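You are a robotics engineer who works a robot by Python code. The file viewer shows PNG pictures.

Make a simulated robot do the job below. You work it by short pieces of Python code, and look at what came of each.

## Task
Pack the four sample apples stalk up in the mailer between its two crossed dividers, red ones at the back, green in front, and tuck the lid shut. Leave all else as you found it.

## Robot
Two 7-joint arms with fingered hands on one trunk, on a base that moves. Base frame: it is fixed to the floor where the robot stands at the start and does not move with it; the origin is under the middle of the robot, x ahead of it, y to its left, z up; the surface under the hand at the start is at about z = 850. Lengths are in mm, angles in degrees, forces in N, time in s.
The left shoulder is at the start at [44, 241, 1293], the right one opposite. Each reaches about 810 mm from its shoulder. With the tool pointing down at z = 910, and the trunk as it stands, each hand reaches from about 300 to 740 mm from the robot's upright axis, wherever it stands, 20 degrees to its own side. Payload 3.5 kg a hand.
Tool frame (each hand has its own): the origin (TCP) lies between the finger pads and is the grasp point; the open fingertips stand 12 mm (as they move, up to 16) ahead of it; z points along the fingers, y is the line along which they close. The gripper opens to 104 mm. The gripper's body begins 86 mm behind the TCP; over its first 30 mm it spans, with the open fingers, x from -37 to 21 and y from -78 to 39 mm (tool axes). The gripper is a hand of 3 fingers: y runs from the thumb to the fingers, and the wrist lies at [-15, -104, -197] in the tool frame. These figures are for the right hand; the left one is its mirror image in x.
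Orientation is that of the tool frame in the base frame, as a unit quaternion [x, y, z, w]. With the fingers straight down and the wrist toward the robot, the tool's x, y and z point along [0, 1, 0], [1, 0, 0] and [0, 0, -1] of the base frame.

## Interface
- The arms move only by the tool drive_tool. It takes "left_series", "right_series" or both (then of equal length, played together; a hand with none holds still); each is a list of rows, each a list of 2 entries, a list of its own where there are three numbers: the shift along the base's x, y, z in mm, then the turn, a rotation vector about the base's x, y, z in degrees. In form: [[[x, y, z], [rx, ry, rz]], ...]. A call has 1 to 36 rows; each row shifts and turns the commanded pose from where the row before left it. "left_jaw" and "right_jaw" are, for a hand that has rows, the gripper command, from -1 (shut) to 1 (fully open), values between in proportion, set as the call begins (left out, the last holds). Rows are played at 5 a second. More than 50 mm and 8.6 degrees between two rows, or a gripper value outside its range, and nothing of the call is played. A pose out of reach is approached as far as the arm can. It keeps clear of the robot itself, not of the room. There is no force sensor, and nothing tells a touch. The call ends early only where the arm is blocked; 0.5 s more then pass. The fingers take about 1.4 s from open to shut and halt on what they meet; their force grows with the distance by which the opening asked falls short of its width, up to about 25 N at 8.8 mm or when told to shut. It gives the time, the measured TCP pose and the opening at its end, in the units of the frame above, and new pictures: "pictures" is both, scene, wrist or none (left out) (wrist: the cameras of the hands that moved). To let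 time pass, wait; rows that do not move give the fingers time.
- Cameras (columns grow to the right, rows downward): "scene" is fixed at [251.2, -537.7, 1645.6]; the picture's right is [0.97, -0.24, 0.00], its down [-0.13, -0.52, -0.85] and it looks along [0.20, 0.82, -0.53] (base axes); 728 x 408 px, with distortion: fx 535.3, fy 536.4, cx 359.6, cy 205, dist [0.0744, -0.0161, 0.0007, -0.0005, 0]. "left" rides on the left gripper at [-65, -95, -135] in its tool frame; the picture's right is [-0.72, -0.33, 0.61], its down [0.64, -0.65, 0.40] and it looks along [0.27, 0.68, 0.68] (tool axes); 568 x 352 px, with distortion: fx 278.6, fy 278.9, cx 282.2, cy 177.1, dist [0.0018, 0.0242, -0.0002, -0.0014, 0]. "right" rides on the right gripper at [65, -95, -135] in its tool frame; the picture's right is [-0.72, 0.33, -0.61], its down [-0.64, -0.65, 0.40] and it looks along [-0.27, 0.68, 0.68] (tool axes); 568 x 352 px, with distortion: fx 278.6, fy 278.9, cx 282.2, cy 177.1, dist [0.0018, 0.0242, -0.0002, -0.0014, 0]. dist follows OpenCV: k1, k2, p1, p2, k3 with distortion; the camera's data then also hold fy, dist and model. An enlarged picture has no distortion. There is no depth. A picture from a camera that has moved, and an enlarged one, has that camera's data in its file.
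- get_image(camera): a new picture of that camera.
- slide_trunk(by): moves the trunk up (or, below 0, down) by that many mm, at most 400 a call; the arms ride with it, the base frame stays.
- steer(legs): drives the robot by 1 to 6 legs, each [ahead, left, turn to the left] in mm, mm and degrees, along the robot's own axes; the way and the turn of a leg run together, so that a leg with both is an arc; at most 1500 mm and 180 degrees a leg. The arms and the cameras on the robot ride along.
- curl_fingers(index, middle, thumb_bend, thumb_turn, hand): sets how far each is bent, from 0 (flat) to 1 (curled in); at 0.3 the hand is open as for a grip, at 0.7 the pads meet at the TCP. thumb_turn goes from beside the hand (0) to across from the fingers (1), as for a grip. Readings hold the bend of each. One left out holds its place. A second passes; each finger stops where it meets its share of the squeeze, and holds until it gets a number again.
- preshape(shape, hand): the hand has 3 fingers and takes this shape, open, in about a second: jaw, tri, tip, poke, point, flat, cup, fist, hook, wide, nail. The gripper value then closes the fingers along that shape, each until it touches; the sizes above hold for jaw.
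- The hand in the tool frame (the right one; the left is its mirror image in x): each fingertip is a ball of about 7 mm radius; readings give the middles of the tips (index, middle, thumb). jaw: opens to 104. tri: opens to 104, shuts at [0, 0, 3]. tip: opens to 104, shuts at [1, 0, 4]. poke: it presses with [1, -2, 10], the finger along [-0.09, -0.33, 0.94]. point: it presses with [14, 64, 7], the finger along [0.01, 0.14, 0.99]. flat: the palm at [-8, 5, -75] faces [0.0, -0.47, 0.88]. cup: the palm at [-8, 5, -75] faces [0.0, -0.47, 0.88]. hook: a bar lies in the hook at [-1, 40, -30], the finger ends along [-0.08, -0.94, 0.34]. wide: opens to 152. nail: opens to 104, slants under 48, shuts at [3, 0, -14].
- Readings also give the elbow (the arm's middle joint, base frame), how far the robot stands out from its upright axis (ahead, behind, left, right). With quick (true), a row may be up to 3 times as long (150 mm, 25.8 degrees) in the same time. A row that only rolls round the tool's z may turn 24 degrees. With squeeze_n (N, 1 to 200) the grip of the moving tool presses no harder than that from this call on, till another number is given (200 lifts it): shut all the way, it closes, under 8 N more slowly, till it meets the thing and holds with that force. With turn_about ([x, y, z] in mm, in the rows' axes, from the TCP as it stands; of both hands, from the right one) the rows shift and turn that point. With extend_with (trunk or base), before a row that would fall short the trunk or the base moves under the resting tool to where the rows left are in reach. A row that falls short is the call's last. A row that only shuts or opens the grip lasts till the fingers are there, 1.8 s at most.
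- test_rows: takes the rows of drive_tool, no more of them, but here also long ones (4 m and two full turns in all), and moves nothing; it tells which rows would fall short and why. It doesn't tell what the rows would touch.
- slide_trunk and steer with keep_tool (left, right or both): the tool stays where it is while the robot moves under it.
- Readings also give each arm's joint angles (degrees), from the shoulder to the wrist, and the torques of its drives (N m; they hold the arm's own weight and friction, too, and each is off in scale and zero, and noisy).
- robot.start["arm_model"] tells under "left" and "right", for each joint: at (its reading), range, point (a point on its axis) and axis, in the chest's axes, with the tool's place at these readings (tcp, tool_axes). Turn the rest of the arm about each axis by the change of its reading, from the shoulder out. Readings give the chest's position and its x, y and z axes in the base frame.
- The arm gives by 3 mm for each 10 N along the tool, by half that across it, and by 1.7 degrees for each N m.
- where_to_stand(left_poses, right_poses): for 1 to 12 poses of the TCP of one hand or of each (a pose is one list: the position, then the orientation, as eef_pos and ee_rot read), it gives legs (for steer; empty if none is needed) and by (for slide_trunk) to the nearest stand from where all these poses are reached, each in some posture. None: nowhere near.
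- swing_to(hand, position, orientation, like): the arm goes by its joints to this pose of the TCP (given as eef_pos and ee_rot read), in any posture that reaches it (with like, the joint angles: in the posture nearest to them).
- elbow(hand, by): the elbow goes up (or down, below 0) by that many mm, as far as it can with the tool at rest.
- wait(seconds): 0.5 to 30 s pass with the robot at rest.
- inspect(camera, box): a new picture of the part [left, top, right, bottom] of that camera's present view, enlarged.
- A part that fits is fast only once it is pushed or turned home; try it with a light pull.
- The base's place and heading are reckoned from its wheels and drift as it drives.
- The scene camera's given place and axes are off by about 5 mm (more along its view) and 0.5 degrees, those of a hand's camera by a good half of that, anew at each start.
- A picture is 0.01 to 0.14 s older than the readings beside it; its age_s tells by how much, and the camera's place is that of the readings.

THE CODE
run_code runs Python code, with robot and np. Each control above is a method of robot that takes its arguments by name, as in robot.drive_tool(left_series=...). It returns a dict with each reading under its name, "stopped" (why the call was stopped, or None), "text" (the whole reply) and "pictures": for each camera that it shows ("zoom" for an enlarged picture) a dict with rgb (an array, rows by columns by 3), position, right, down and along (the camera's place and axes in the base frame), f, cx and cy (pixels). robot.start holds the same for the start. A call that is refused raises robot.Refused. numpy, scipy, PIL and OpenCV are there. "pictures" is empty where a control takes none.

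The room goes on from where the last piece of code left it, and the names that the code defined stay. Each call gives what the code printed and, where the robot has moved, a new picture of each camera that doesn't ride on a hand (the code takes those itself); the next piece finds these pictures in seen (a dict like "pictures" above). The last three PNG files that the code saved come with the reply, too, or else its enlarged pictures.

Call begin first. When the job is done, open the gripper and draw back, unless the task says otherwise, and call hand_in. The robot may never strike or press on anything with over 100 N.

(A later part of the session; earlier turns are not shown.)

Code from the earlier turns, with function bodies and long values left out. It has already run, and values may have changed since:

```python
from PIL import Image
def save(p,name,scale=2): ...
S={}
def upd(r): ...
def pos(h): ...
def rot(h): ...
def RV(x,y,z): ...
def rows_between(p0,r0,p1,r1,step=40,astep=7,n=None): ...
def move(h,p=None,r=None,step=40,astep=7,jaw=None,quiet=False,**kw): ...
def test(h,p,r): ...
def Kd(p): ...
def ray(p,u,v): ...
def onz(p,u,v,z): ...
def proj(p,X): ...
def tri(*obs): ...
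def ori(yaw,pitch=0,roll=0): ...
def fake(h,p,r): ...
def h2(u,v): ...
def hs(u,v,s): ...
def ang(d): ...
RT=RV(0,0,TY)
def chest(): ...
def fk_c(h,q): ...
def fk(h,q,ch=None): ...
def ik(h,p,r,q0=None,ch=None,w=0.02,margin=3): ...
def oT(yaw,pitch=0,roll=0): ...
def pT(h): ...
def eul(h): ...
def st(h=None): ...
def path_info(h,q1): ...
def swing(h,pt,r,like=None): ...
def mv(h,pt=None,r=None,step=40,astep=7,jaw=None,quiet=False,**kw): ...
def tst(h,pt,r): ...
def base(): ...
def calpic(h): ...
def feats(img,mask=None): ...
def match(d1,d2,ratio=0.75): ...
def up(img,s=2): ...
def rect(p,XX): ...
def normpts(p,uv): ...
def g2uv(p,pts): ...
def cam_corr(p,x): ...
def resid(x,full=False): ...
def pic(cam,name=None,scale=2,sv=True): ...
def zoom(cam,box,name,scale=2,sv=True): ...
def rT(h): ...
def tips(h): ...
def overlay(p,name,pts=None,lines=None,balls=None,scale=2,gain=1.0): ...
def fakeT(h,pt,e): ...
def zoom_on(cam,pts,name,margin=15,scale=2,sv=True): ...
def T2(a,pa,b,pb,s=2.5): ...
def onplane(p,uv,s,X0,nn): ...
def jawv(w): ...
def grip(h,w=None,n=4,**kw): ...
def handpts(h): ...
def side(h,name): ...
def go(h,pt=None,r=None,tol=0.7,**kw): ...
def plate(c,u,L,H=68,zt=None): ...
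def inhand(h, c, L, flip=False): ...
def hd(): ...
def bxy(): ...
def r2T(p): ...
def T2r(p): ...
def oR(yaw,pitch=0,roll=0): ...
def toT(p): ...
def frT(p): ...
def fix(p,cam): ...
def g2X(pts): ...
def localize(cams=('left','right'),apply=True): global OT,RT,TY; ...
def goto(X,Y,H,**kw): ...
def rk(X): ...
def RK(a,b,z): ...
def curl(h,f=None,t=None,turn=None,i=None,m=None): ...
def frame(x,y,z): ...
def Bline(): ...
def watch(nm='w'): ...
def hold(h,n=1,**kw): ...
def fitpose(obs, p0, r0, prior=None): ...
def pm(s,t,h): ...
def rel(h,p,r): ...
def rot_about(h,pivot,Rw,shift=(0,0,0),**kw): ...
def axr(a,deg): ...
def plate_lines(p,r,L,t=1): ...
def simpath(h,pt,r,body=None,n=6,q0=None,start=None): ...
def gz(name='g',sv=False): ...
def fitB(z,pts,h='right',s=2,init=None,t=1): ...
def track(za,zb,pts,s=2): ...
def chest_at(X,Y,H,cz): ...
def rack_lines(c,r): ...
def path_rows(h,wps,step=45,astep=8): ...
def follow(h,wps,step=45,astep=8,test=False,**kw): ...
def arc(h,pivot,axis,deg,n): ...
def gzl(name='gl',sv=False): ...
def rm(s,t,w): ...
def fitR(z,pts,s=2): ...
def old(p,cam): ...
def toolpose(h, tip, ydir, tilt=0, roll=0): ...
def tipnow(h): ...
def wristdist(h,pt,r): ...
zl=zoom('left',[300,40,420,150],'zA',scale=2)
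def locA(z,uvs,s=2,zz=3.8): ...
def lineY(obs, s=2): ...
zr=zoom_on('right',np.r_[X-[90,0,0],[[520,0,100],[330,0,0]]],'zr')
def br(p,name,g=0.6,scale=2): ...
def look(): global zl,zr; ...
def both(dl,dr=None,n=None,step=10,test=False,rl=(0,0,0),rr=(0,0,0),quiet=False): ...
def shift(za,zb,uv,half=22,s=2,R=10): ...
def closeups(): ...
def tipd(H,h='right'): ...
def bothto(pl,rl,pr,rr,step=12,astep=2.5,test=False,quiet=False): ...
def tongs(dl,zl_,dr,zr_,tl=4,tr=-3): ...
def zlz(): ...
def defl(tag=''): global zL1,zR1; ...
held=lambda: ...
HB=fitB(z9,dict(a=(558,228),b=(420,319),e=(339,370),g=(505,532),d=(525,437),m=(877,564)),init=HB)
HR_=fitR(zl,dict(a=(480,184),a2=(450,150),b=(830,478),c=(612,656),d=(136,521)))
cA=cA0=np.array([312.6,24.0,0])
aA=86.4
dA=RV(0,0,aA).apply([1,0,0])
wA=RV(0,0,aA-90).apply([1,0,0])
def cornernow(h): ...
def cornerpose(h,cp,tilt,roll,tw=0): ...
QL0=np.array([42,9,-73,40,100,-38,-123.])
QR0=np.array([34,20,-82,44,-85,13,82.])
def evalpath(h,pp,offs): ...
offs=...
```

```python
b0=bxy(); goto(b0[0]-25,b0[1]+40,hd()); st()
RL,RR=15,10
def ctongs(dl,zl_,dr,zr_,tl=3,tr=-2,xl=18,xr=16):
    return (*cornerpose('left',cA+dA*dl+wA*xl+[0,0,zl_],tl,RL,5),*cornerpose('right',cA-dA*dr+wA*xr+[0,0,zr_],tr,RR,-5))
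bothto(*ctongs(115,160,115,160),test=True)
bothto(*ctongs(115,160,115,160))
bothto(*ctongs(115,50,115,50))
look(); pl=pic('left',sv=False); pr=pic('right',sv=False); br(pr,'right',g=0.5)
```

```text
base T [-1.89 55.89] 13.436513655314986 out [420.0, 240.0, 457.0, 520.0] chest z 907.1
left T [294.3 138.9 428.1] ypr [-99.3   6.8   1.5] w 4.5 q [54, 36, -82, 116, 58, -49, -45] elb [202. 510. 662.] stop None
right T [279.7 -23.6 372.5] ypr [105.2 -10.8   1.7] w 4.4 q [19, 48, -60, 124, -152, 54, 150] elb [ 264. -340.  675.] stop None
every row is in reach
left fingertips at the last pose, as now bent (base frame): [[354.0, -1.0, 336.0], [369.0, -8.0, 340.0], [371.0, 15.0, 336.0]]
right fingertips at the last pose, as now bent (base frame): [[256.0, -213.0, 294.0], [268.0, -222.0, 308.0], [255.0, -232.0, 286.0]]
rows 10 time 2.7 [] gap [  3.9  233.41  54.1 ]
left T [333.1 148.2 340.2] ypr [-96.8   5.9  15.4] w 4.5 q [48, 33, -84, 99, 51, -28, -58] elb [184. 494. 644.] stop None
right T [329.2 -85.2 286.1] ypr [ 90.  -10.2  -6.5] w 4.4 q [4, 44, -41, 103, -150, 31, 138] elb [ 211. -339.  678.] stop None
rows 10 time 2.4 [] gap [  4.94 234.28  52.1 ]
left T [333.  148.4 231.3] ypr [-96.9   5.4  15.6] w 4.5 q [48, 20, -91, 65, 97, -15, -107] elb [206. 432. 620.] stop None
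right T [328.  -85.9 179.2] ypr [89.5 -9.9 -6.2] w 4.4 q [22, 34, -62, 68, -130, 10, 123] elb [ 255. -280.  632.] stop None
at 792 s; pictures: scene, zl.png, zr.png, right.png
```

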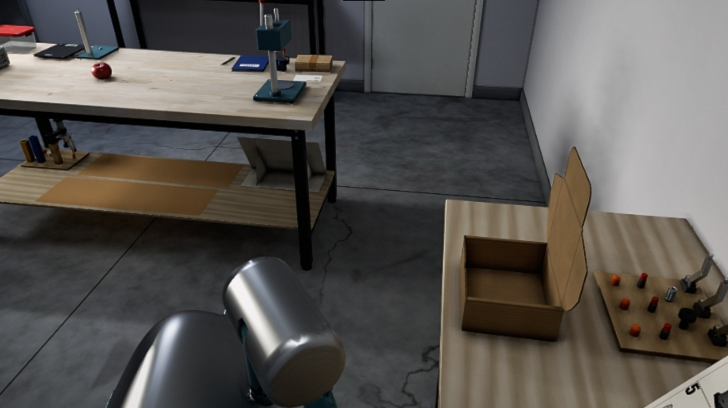

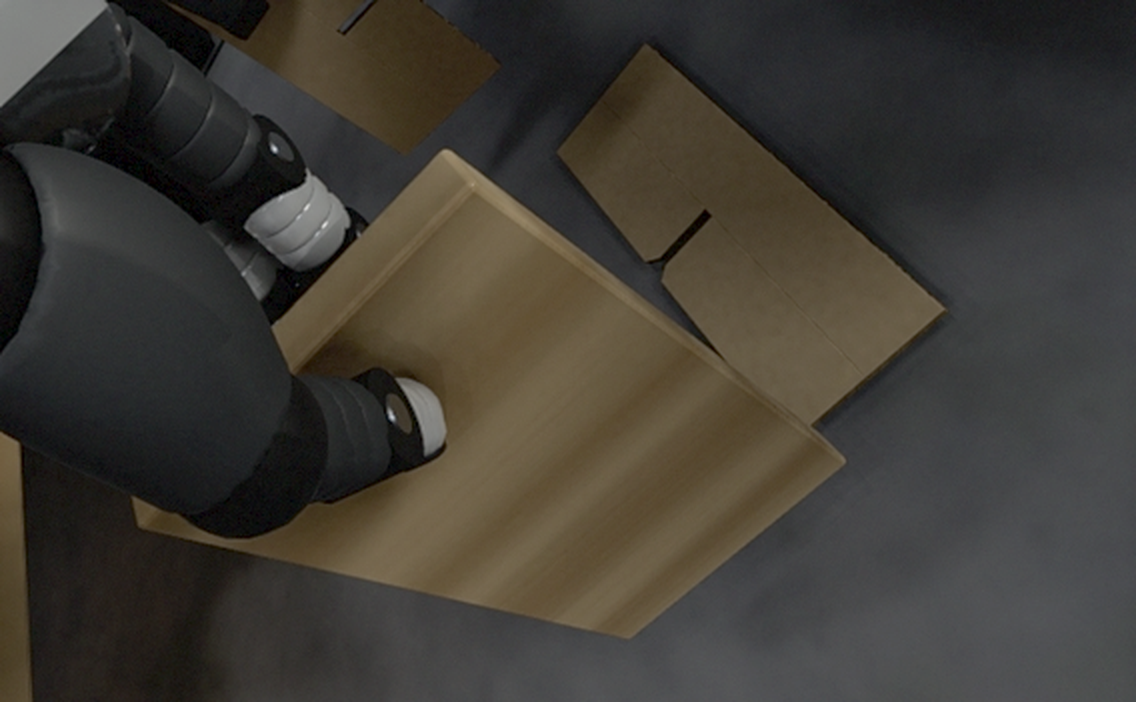

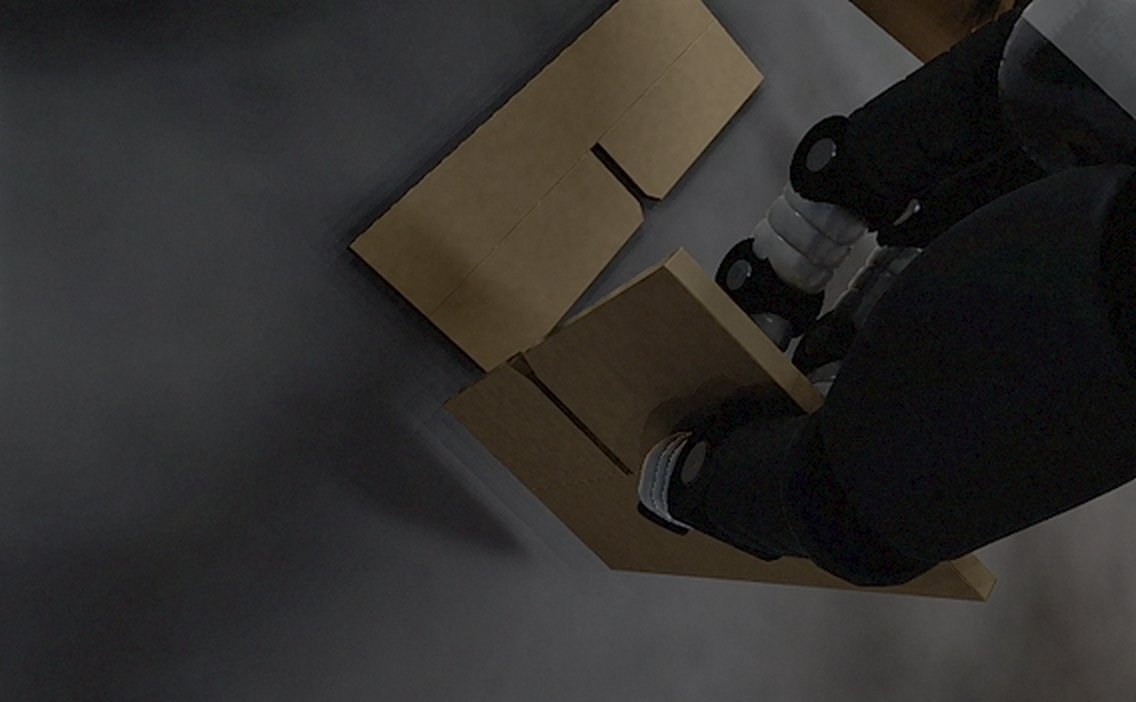

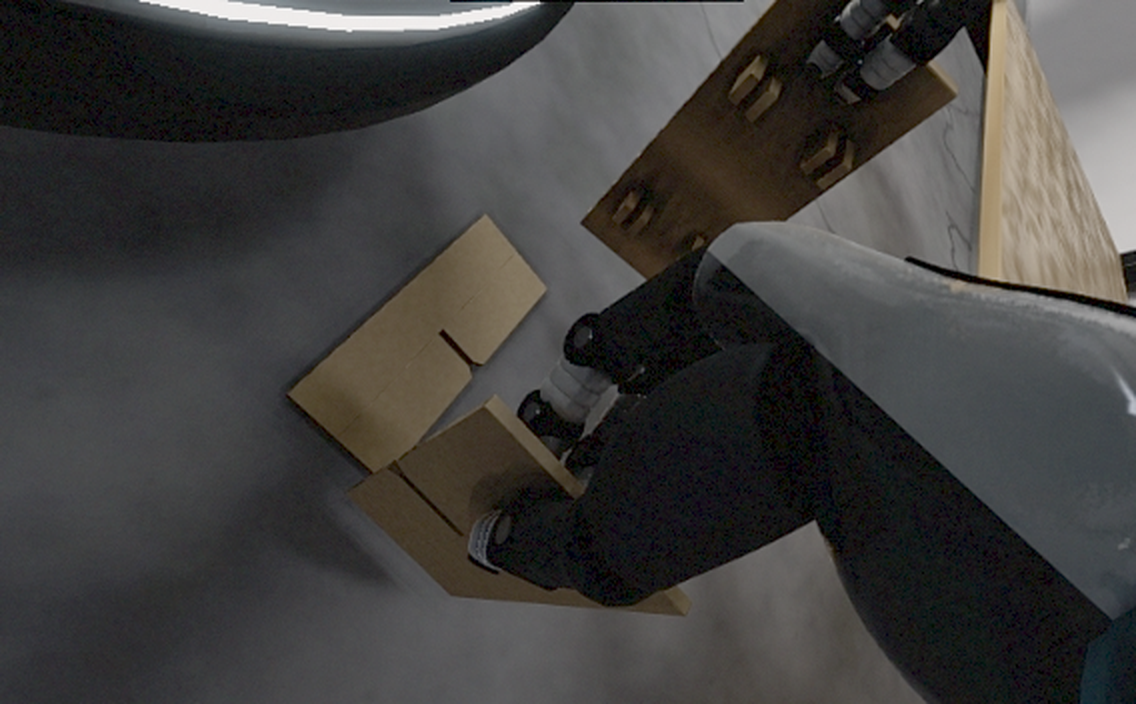

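```python
HR_=fitR(zl,dict(a=(474,184),a2=(444,149),b=(845,461),c=(629,638),d=(142,528)))
XL=locA(zl,[(647,43),(557,153),(946,308)],zz=7.5); XR=locA(zr,[(349,246),(763,76)]); XR2=locA(pr,[(288,394),(485,213),(546,289)])
print(np.linalg.norm(XL[2]-XL[0]),np.linalg.norm(XL[1]-XL[0]),np.linalg.norm(XR2[1]-XR2[0]),np.linalg.norm(XR2[1]-XR2[2]))
print('corners',cornernow('left'),cornernow('right'))
```

```text
fit rms 1.39 max 2.6
rack in hand: centre [-4.23 -9.52 77.92] long [-0.04 -0.07  1.  ] width [-0.99  0.12 -0.03] tip [ -8.44 -16.56 175.58]
[[270.01 -59.62   7.5 ]
 [338.5  -64.46   7.5 ]
 [282.38 118.88   7.5 ]]
[[274.03 -65.65   3.8 ]
 [355.21 111.02   3.8 ]]
[[274.32 -65.35   3.8 ]
 [286.16 116.08   3.8 ]
 [355.44 109.89   3.8 ]]
178.93356726066747 68.65787018966654 181.80924219086037 69.55480641290511
corners [329.52 139.03  49.68] [319.91 -92.39  52.49]
at 792 s; pictures: none, as the robot has not moved
```

```python
XL=locA(zl,[(647,43),(557,153),(946,308)],zz=3.8)
cA=cA0=np.array([314.4,23.0,0]); aA=86.2; dA=RV(0,0,aA).apply([1,0,0]); wA=RV(0,0,aA-90).apply([1,0,0])
cAL=(XL[0]+XL[2])/2+wA*34; cAL[2]=0; print('left cam centre',cAL)
def ctongs(dl,zl_,dr,zr_,tl=3,tr=-2,xl=17,xr=16):
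    return (*cornerpose('left',cAL+dA*dl+wA*xl+[0,0,zl_],tl,RL,5),*cornerpose('right',cA-dA*dr+wA*xr+[0,0,zr_],tr,RR,-5))
bothto(*ctongs(96,12,96,9),step=8,quiet=True); bothto(*ctongs(96,12,96,9),quiet=True); st()
print('corners',cornernow('left'),cornernow('right'))
def feel(h,uvs,zf,step=1.2,n=10,thr=0.6):
    z0=zf(); p0=pT(h); r0=rot(h)
    for k in range(n):
        both([0,0,-step if h=='left' else 0],[0,0,-step if h=='right' else 0],quiet=True)
        z1=zf(); ss=[shift(z0,z1,uv,half=9) for uv in uvs]
        print(h,np.round(cornernow(h),1),*ss)
        if max(np.hypot(*s[:2]) for s in ss)>thr: return True
    return False
feel('right',[(512,426),(568,232)],gz)
look()
```

```text
[[270.28 -63.27   3.8 ]
 [339.55 -68.16   3.8 ]
 [282.79 117.27   3.8 ]]
left cam centre [310.46  24.75   0.  ]
left T [331.  128.7 193.1] ypr [-96.4   5.2  17.8] w 4.5 q [38, 9, -74, 46, 108, -21, -136] elb [178. 368. 602.] stop None
right T [331.1 -68.  135.8] ypr [ 89.6 -10.5  -6.2] w 4.4 q [39, 25, -94, 47, -111, -5, 127] elb [ 309. -222.  614.] stop None
corners [334.56 119.02  11.5 ] [322.96 -75.89   9.17]
right [322.2 -76.9   8. ] [ 0.03 -0.03  0.98] [0.07 0.05 0.95]
right [322.8 -77.    6.5] [-0.    0.    0.97] [0.07 0.04 0.95]
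right [324.7 -75.7   5.3] [-0.01  0.    0.97] [0.28 0.21 0.9 ]
right [322.5 -75.8   2.8] [ 0.   -0.01  0.97] [0.32 0.41 0.8 ]
right [322.4 -76.    3.3] [-0.14  0.12  0.96] [0.69 0.06 0.82]
at 797 s; pictures: scene, zl.png, zr.png
```

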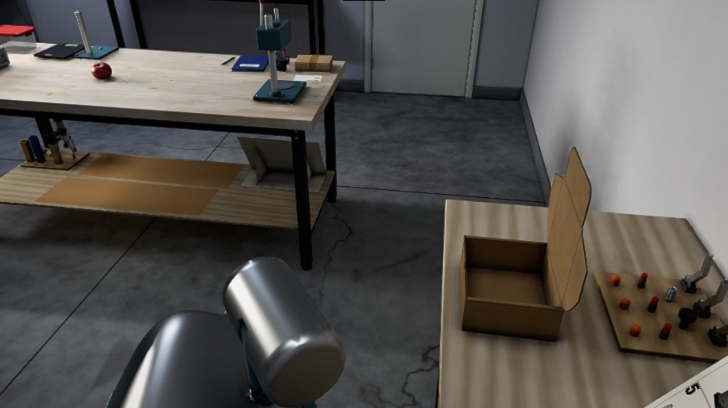

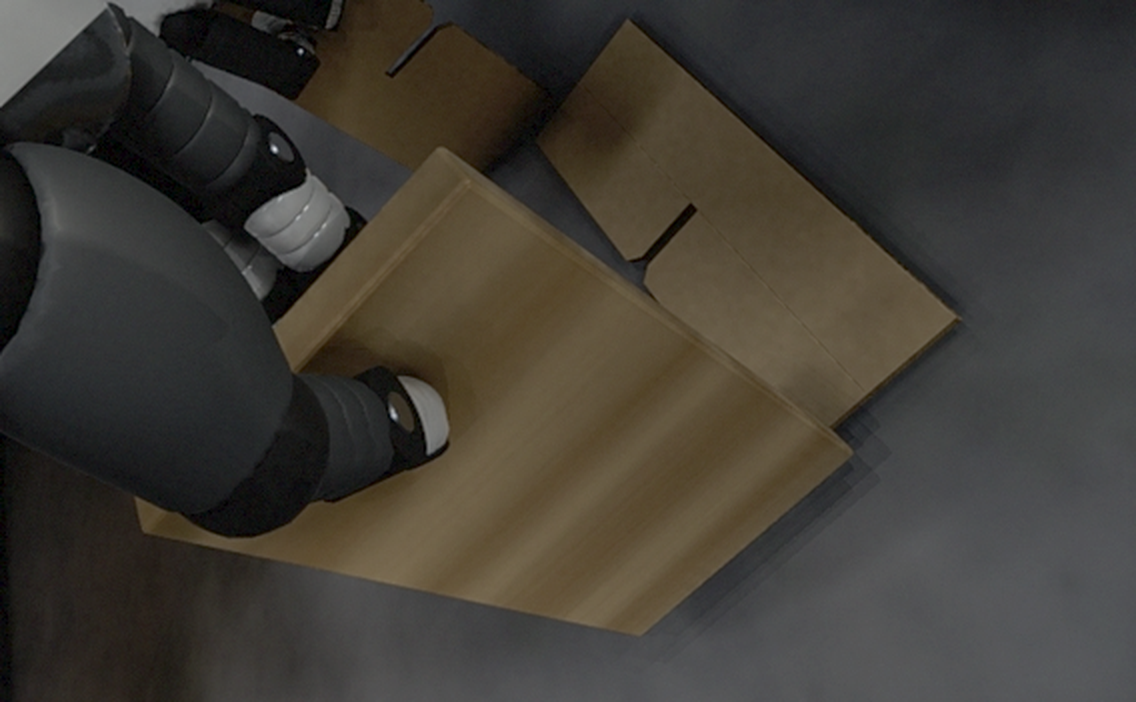

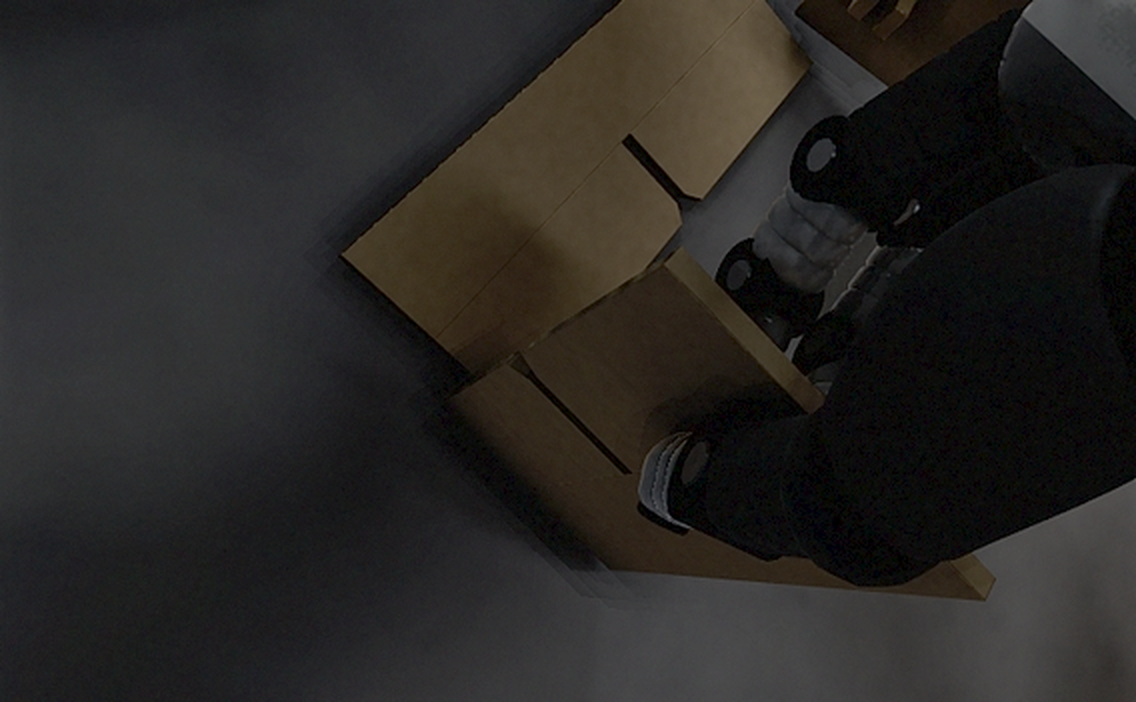

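```python
feel('right',[(512,426),(865,550)],gz,step=1.0,n=7,thr=0.5)
HR_=fitR(zl,dict(a=(469,180),a2=(441,147),b=(853,452),c=(641,635),d=(146,534)))
print(cornernow('left'))
feel('left',[(466,182),(150,520)],zlz,step=1.2,n=12,thr=0.8)
look()
```

```text
right [323.9 -75.    2.7] [-0.8  -0.14  0.95] [0.78 0.48 0.92]
fit rms 1.13 max 2.2
rack in hand: centre [-4.83 -8.88 77.32] long [-0.06 -0.07  1.  ] width [-0.99  0.14 -0.05] tip [-10.79 -15.49 174.91]
[331.91 117.42  12.37]
left [331.2 116.   11.5] [-0.34  1.02  0.94] [0.93 1.01 0.93]
at 798 s; pictures: scene, zl.png, zr.png
```

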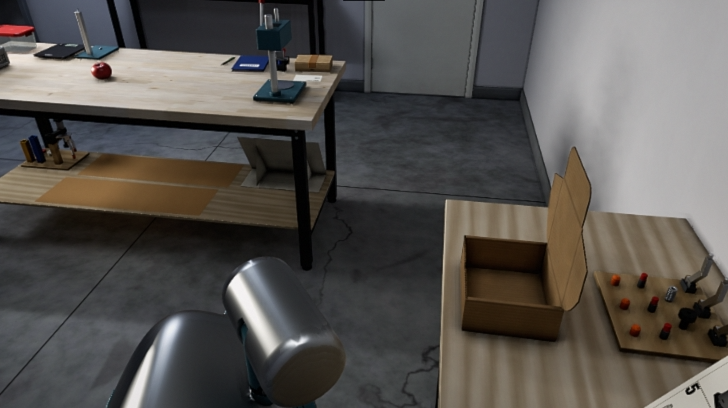

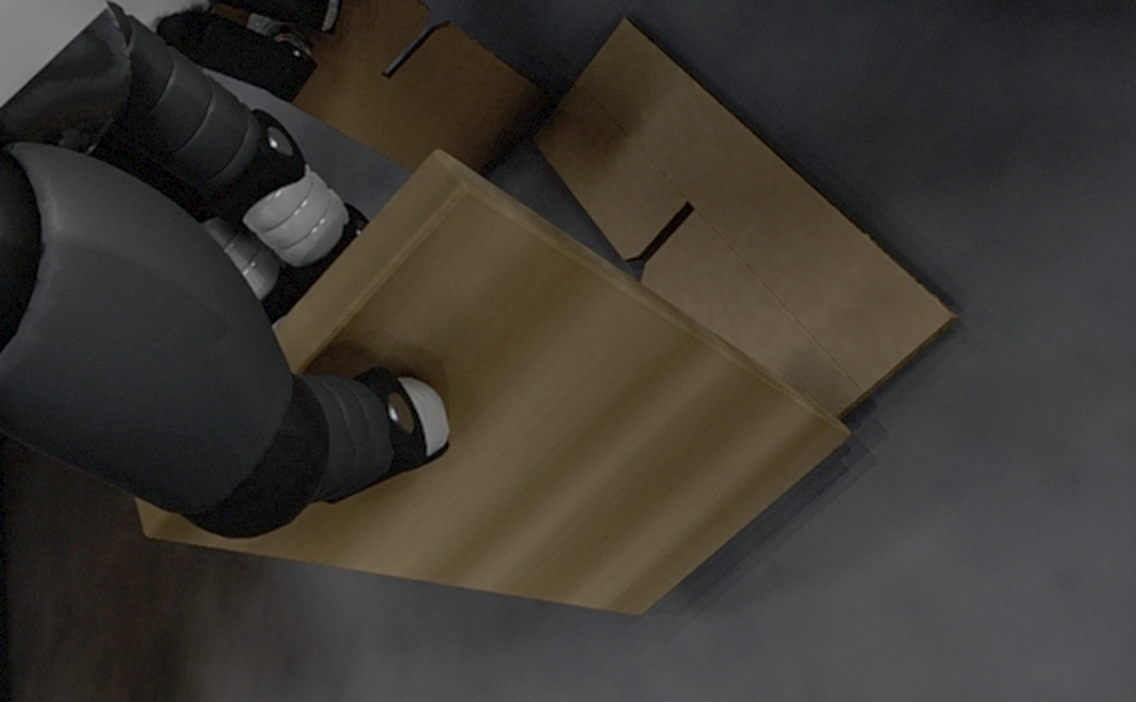

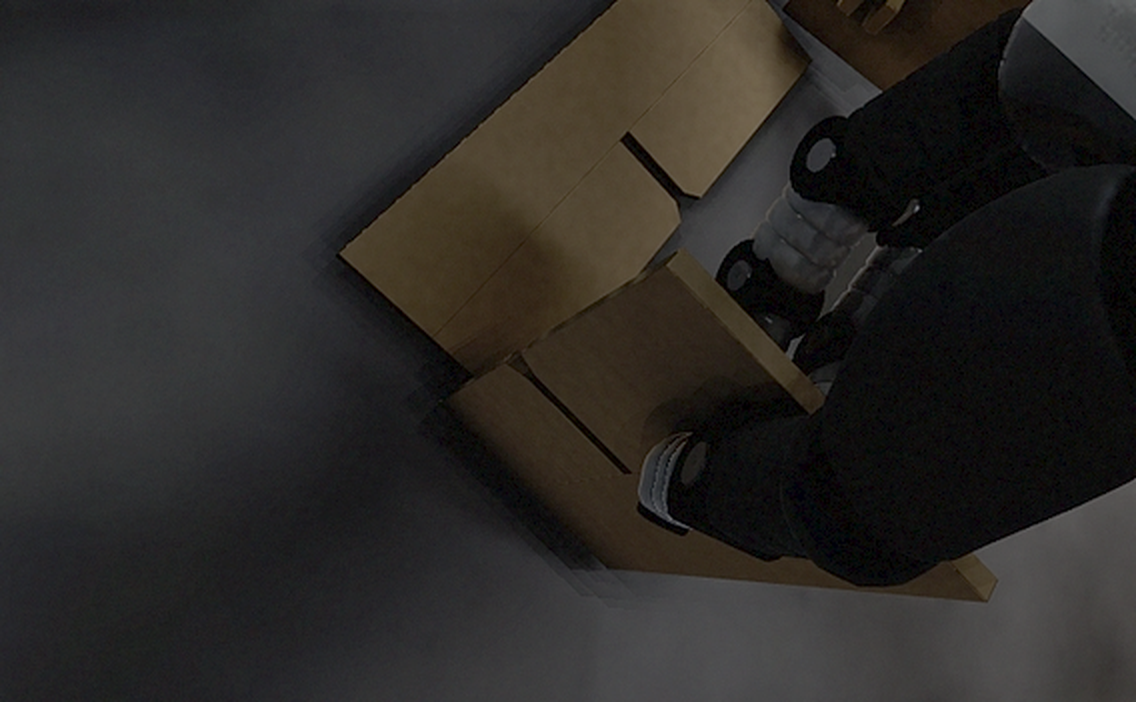

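```python
HR_=fitR(zl,dict(a=(466,187),a2=(437,149),b=(850,432),c=(641,614),d=(149,537)))
print(cornernow('left'),(cornernow('left')-cAL)@dA,(cornernow('left')-cAL)@wA,S['left_fingertips'])
a=cornerpose('left',cAL+dA*97+wA*17+[0,0,9],3,RL,5); bothto(*a,pT('right'),rot('right'),quiet=True)
z_=zlz(); br(z_,'zl0')
both([0,0,2.8-cornernow('left')[2]],[0,0,0],n=4,quiet=True)
print(cornernow('left'),cornernow('right'))
look()
def ends():
    a=zoom_on('right',[cA+dA*91+wA*5,cA+dA*91+wA*40,cA+dA*105+wA*20+[0,0,20],cA+dA*80+wA*20],'ca',margin=5,sv=False)
    b=zoom_on('left',[cAL-dA*91+wA*5,cAL-dA*91+wA*40,cAL-dA*105+wA*20+[0,0,20],cAL-dA*80+wA*20],'cb',margin=5,sv=False)
    return a,b
a,b=ends(); Image.fromarray(np.clip(255*(np.hstack([a['rgb'],b['rgb']])/255.)**0.45,0,255).astype(np.uint8)).save('close.png')
```

```text
fit rms 1.46 max 3.1
rack in hand: centre [-7.24 -8.79 76.36] long [-0.08 -0.04  1.  ] width [-0.99  0.13 -0.07] tip [-15.05 -12.84 173.97]
[326.26 114.44  12.31] 90.54501136160943 9.819113246421447 [[-5.4, 6.2, 2.9], [10.3, 3.4, 2.8], [-0.2, -16.0, 3.0]]
[334.31 120.54   3.37] [323.73 -75.1    2.57]
at 801 s; pictures: scene, zl.png, zr.png, close.png
```

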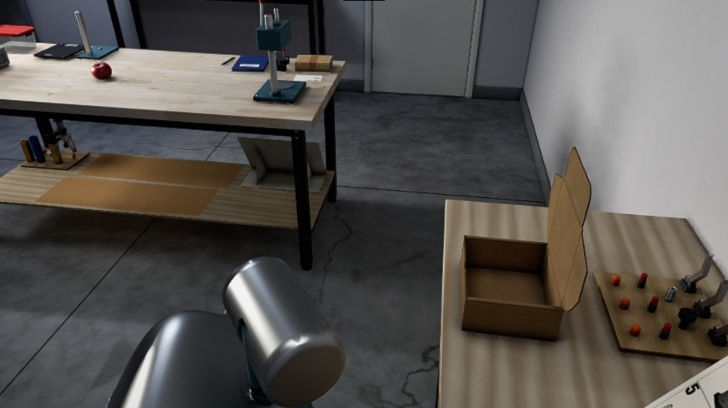

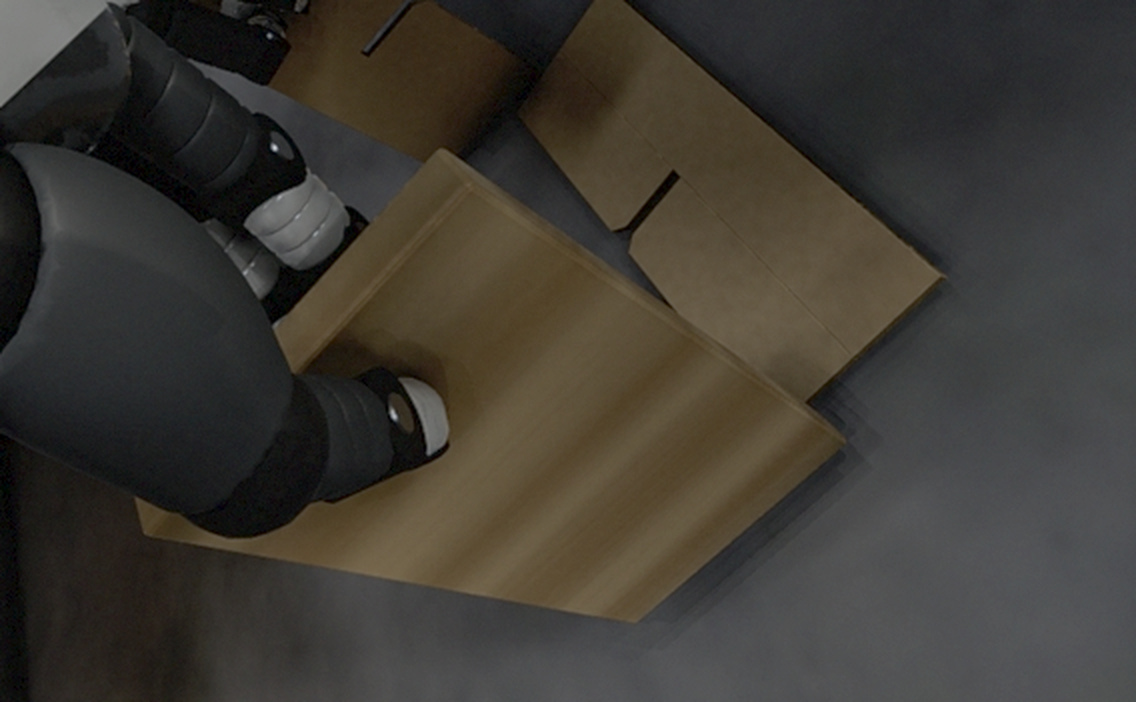

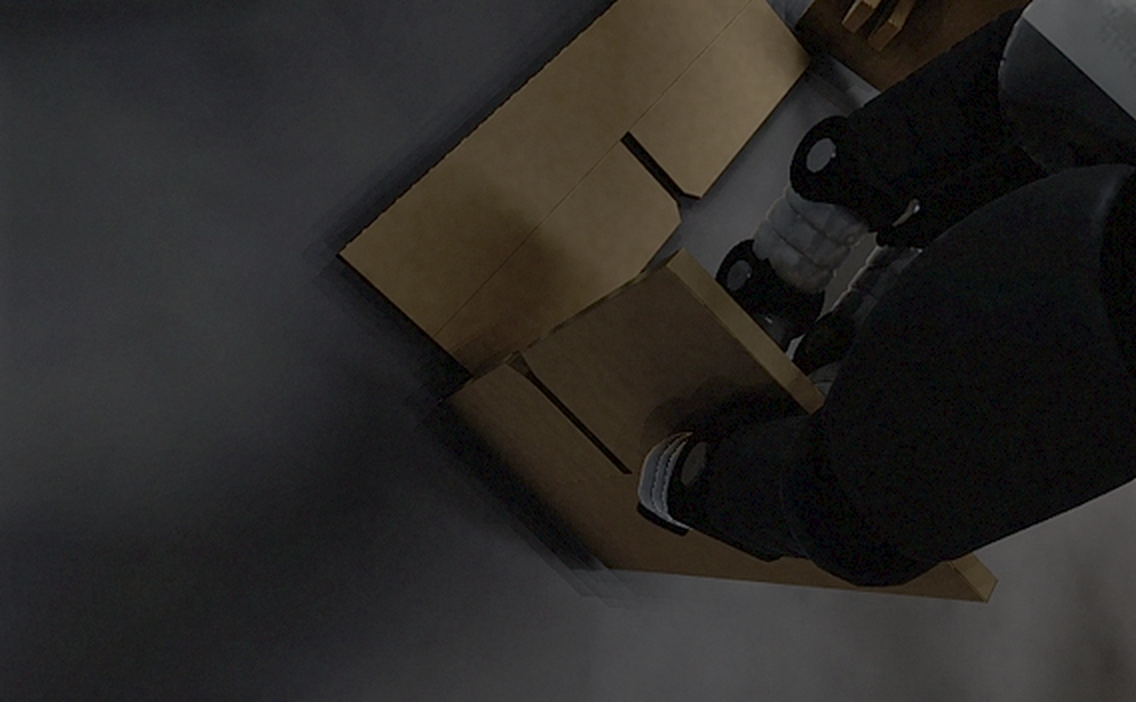

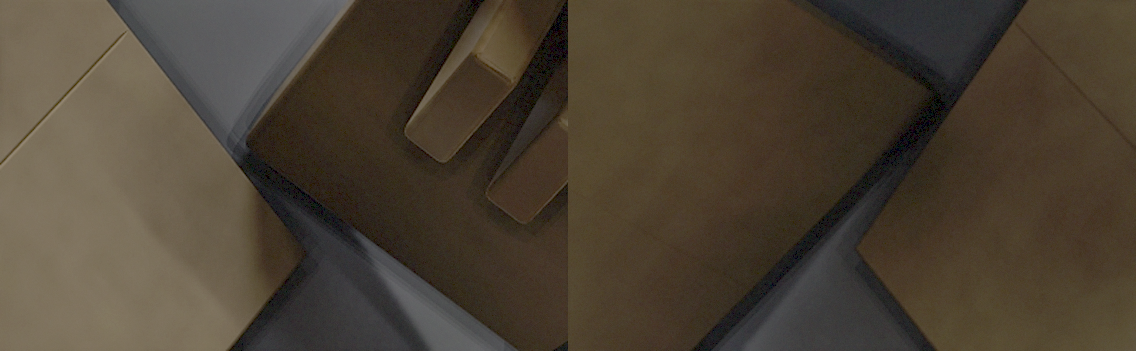

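```python
def show(name='close'):
    a,b=ends(); c_=zoom('right',[40,60,380,300],'cc',sv=False); d=zoom('left',[230,80,568,320],'cd',sv=False)
    im=np.vstack([np.hstack([a['rgb'],b['rgb']]),np.hstack([c_['rgb'],d['rgb']])]); Image.fromarray(np.clip(255*(im/255.)**0.5,0,255).astype(np.uint8)).save(name+'.png')
both([0,0,1.0],[0,0,1.5],quiet=True)
zL0=zlz(); zR0=gz()
def defl(tag=''):
    global zL1,zR1
    zL1=zlz(); zR1=gz()
    g=(cornernow('left')-cornernow('right'))@dA-182
    print(tag,'gap %.1f'%g,'z',np.round([cornernow('left')[2],cornernow('right')[2]],1),'L',shift(zL0,zL1,(466,184),half=10,R=18),shift(zL0,zL1,(835,440),half=8,R=30),'R',shift(zR0,zR1,(512,426),half=9,R=18),shift(zR0,zR1,(865,550),half=9,R=18))
both(-dA*6,dA*6,step=3,quiet=True); defl('in'); show('c0')
both([0,0,-2.0],[0,0,-1.5],quiet=True); defl('down')
both(-dA*11,dA*4,step=3,quiet=True); defl('load'); show('c1')
```

```text
in gap 0.8 z [5.8 2.9] L [ 0.04 -0.08  0.97] [1.03 1.29 0.93] R [0.18 0.8  0.96] [ 0.06 -0.14  0.97]
down gap 3.7 z [4.1 2. ] L [-0.31  0.1   0.96] [0.98 0.3  0.91] R [-0.77 -0.16  0.93] [0.66 0.05 0.96]
load gap -11.2 z [3.4 2.4] L [-3.04 -1.76  0.92] [13.87 15.83  0.93] R [-0.96  2.91  0.94] [ 4.28 -0.89  0.95]
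at 804 s; pictures: scene, c0.png, c1.png
```

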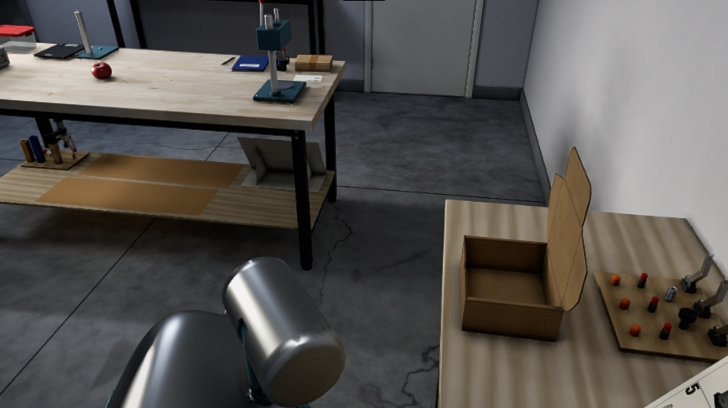

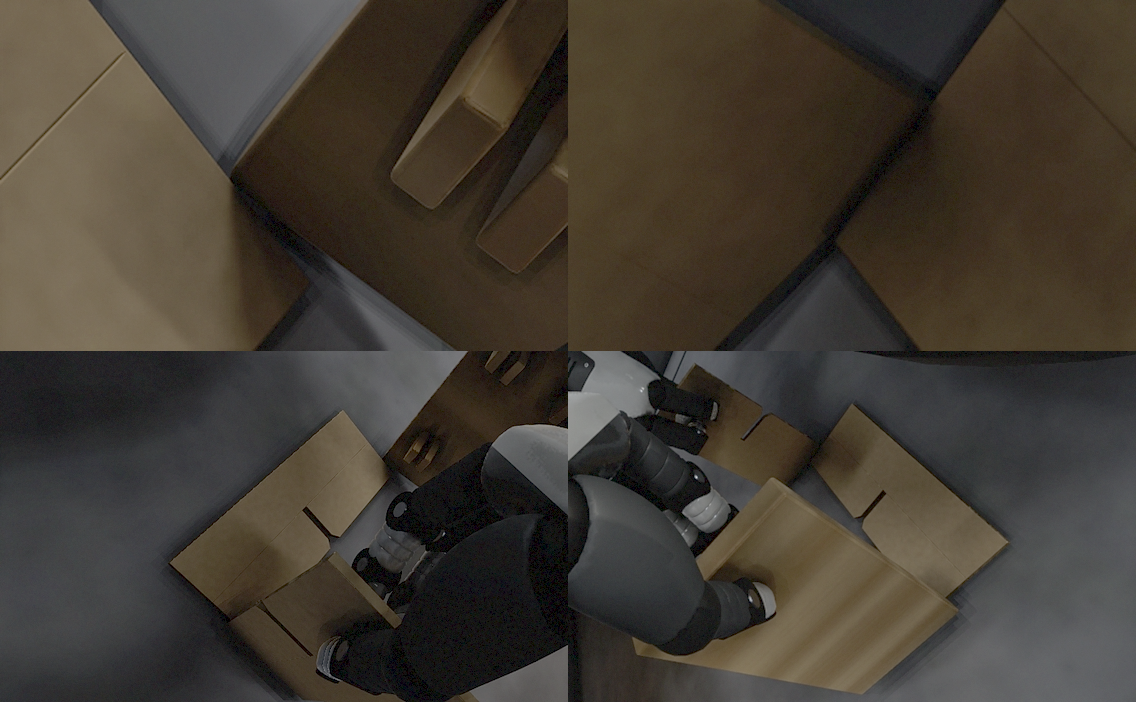

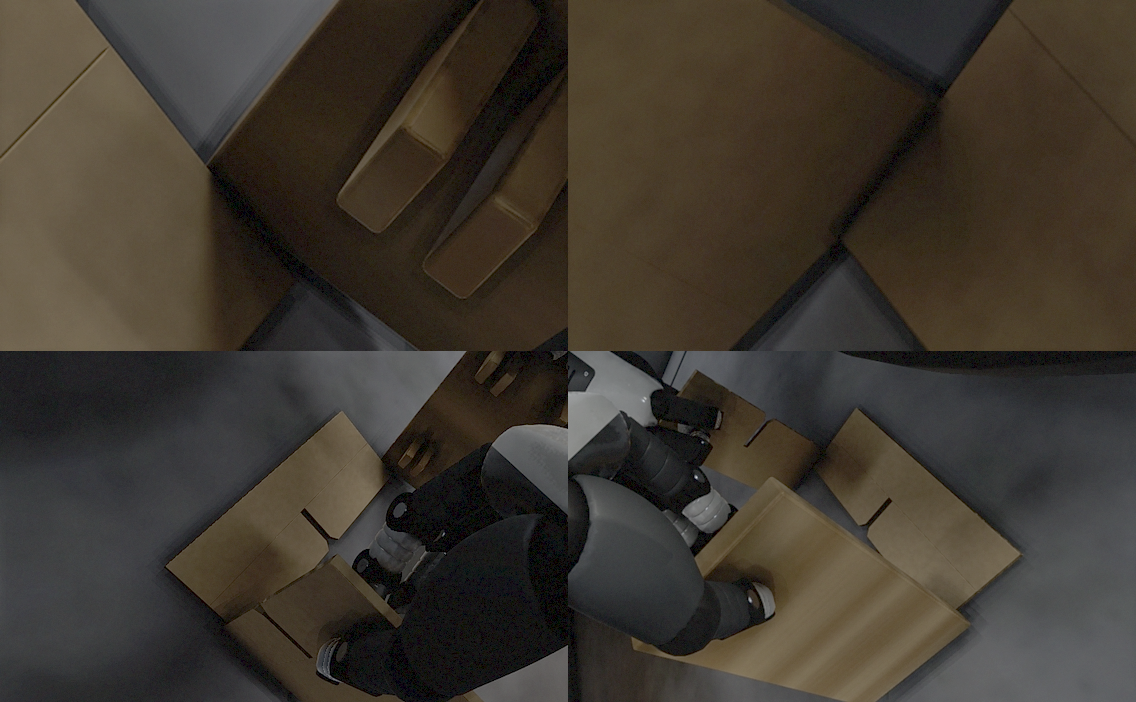

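```python
both([0,0,-1.0],[0,0,-0.3],quiet=True); defl('seat')
both([0,0,10],n=5,quiet=True); defl('10'); show('c0')
both([0,0,16],n=5,quiet=True); defl('26'); show('c1')
```

```text
seat gap -11.3 z [1.8 2.5] L [-3.06 -1.1   0.89] [15.19 16.44  0.89] R [-0.97  2.99  0.94] [ 4.29 -1.06  0.96]
10 gap -13.4 z [12.1 11.3] L [-4.26 -2.84  0.91] [ 3.02 -0.92  0.86] R [0.15 1.85 0.93] [ 3.79 -1.97  0.96]
26 gap -12.1 z [26.7 27. ] L [-3.17 -0.91  0.92] [-15.24 -12.72   0.82] R [0.08 1.87 0.93] [ 3.41 -1.86  0.93]
at 808 s; pictures: scene, c0.png, c1.png
```

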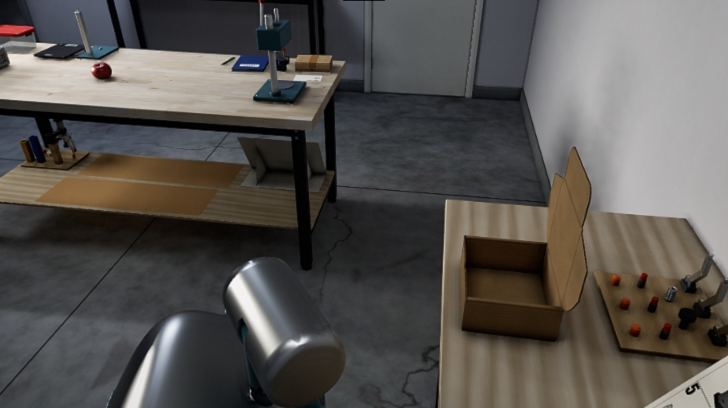

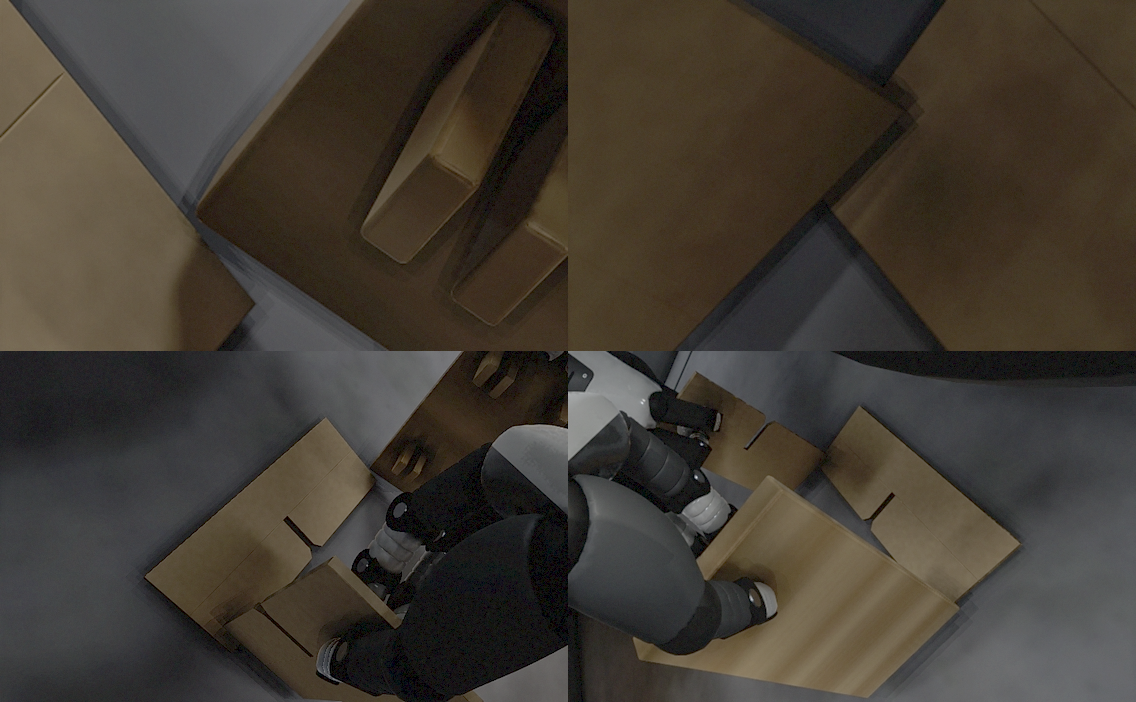

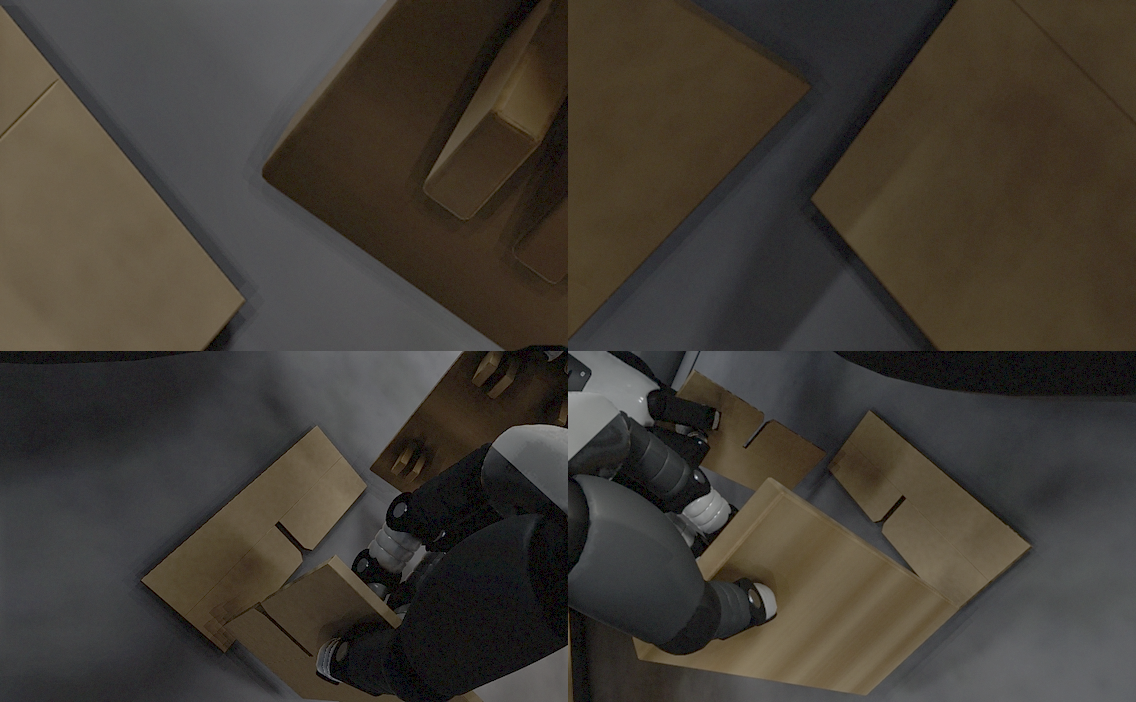

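```python
look()
LS=toolpose('left',[600,110,250],aA+180,0,0); RS=toolpose('right',[605,-110,250],aA+180,0,0)
print(wristdist('left',*LS),wristdist('right',*RS))
mid=lambda P,x,z:(np.array([x,P[0][1],P[0][2]-250+z]),P[1])
bothto(*mid(LS,370,170),*mid(RS,360,170),quiet=True); st()
bothto(*mid(LS,430,255),*mid(RS,430,255),quiet=True); st()
bothto(*LS,*RS,test=True)
```

```text
581.179445758901 507.61255938217545
left T [369.2 105.3 345.9] ypr [-101.4    2.2    4.5] w 4.3 q [60, 19, -89, 87, 65, -42, -57] elb [260. 439. 648.] stop None
right T [359.2 -92.9 294.5] ypr [ 96.5 -10.2   4.1] w 4.6 q [21, 49, -51, 98, -124, 39, 127] elb [ 280. -345.  679.] stop None
left T [429.8 101.5 428.8] ypr [-101.     2.2    4.5] w 5.5 q [70, 18, -84, 93, 70, -52, -52] elb [304. 443. 677.] stop None
right T [428.4 -97.4 377.1] ypr [ 96.5 -10.2   4.1] w 4.5 q [30, 57, -47, 109, -115, 51, 130] elb [ 318. -362.  717.] stop None
every row is in reach
left fingertips at the last pose, as now bent (base frame): [[582.0, -145.0, 422.0], [595.0, -152.0, 423.0], [599.0, -130.0, 421.0]]
right fingertips at the last pose, as now bent (base frame): [[506.0, -332.0, 381.0], [521.0, -339.0, 392.0], [506.0, -349.0, 372.0]]
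at 814 s; pictures: scene, zl.png, zr.png
```

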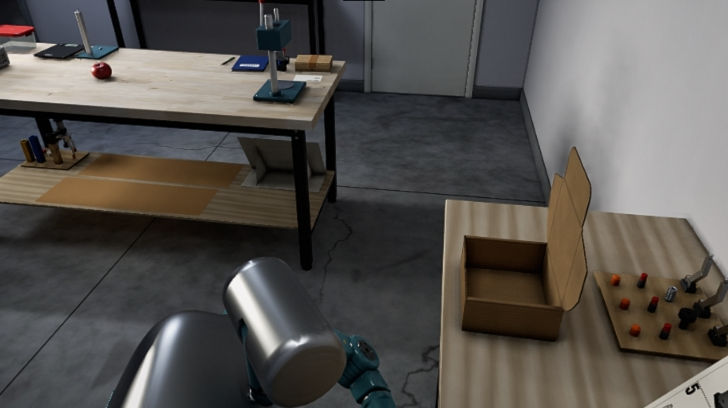

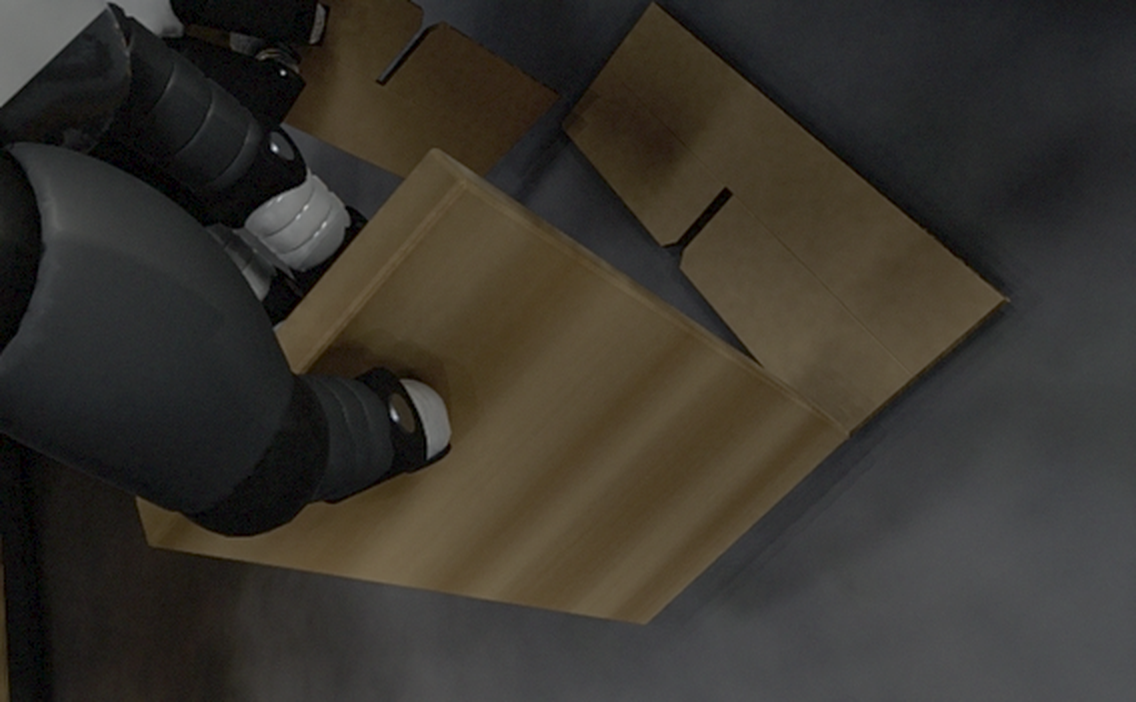

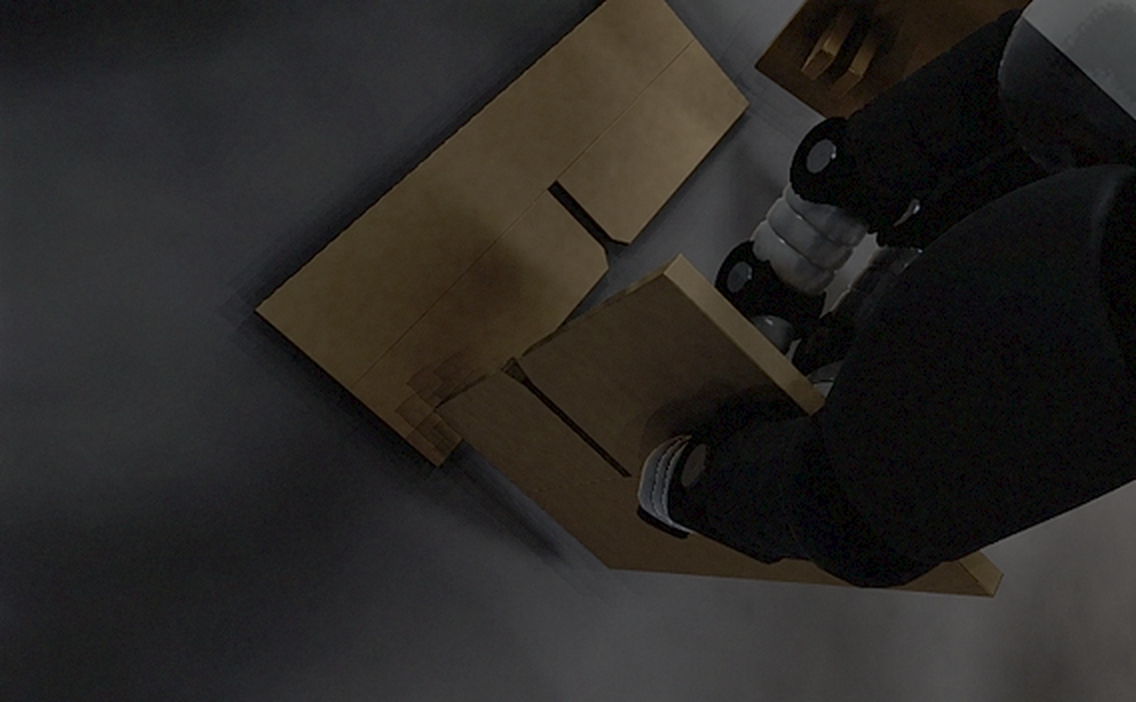

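```python
for y in (110,170,230,290):
    print(y,wristdist('left',*toolpose('left',[592,y,222],aA+180,0,0)),wristdist('left',*toolpose('left',[592,y,222],aA+180,-8,0)))
LS=toolpose('left',[592,200,250],aA+180,0,0)
bothto(*LS,*RS,quiet=True); st()
look()
print(tipnow('left')[0],tipnow('right')[0])
```

```text
110 588.4894542543713 592.8184050469384
170 579.297980050573 578.3104554101695
230 576.2399340663058 569.7826816524343
290 579.4124381947688 567.5047363550026
left T [593.1 195.1 425.1] ypr [-101.3    2.4    4.6] w 4.4 q [81, 4, -70, 42, 95, -65, -95] elb [366. 384. 720.] stop None
right T [602.3 -95.7 373.9] ypr [ 96.5 -10.6   3.9] w 4.5 q [56, 40, -45, 71, -103, 66, 107] elb [ 408. -274.  688.] stop None
[[593.1  200.62 250.1 ]
 [549.7  203.56 250.09]
 [636.5  197.67 250.11]] [[ 607.06 -110.77  250.68]
 [ 573.14 -108.47  250.6 ]
 [ 640.98 -113.07  250.77]]
at 817 s; pictures: scene, zl.png, zr.png
```

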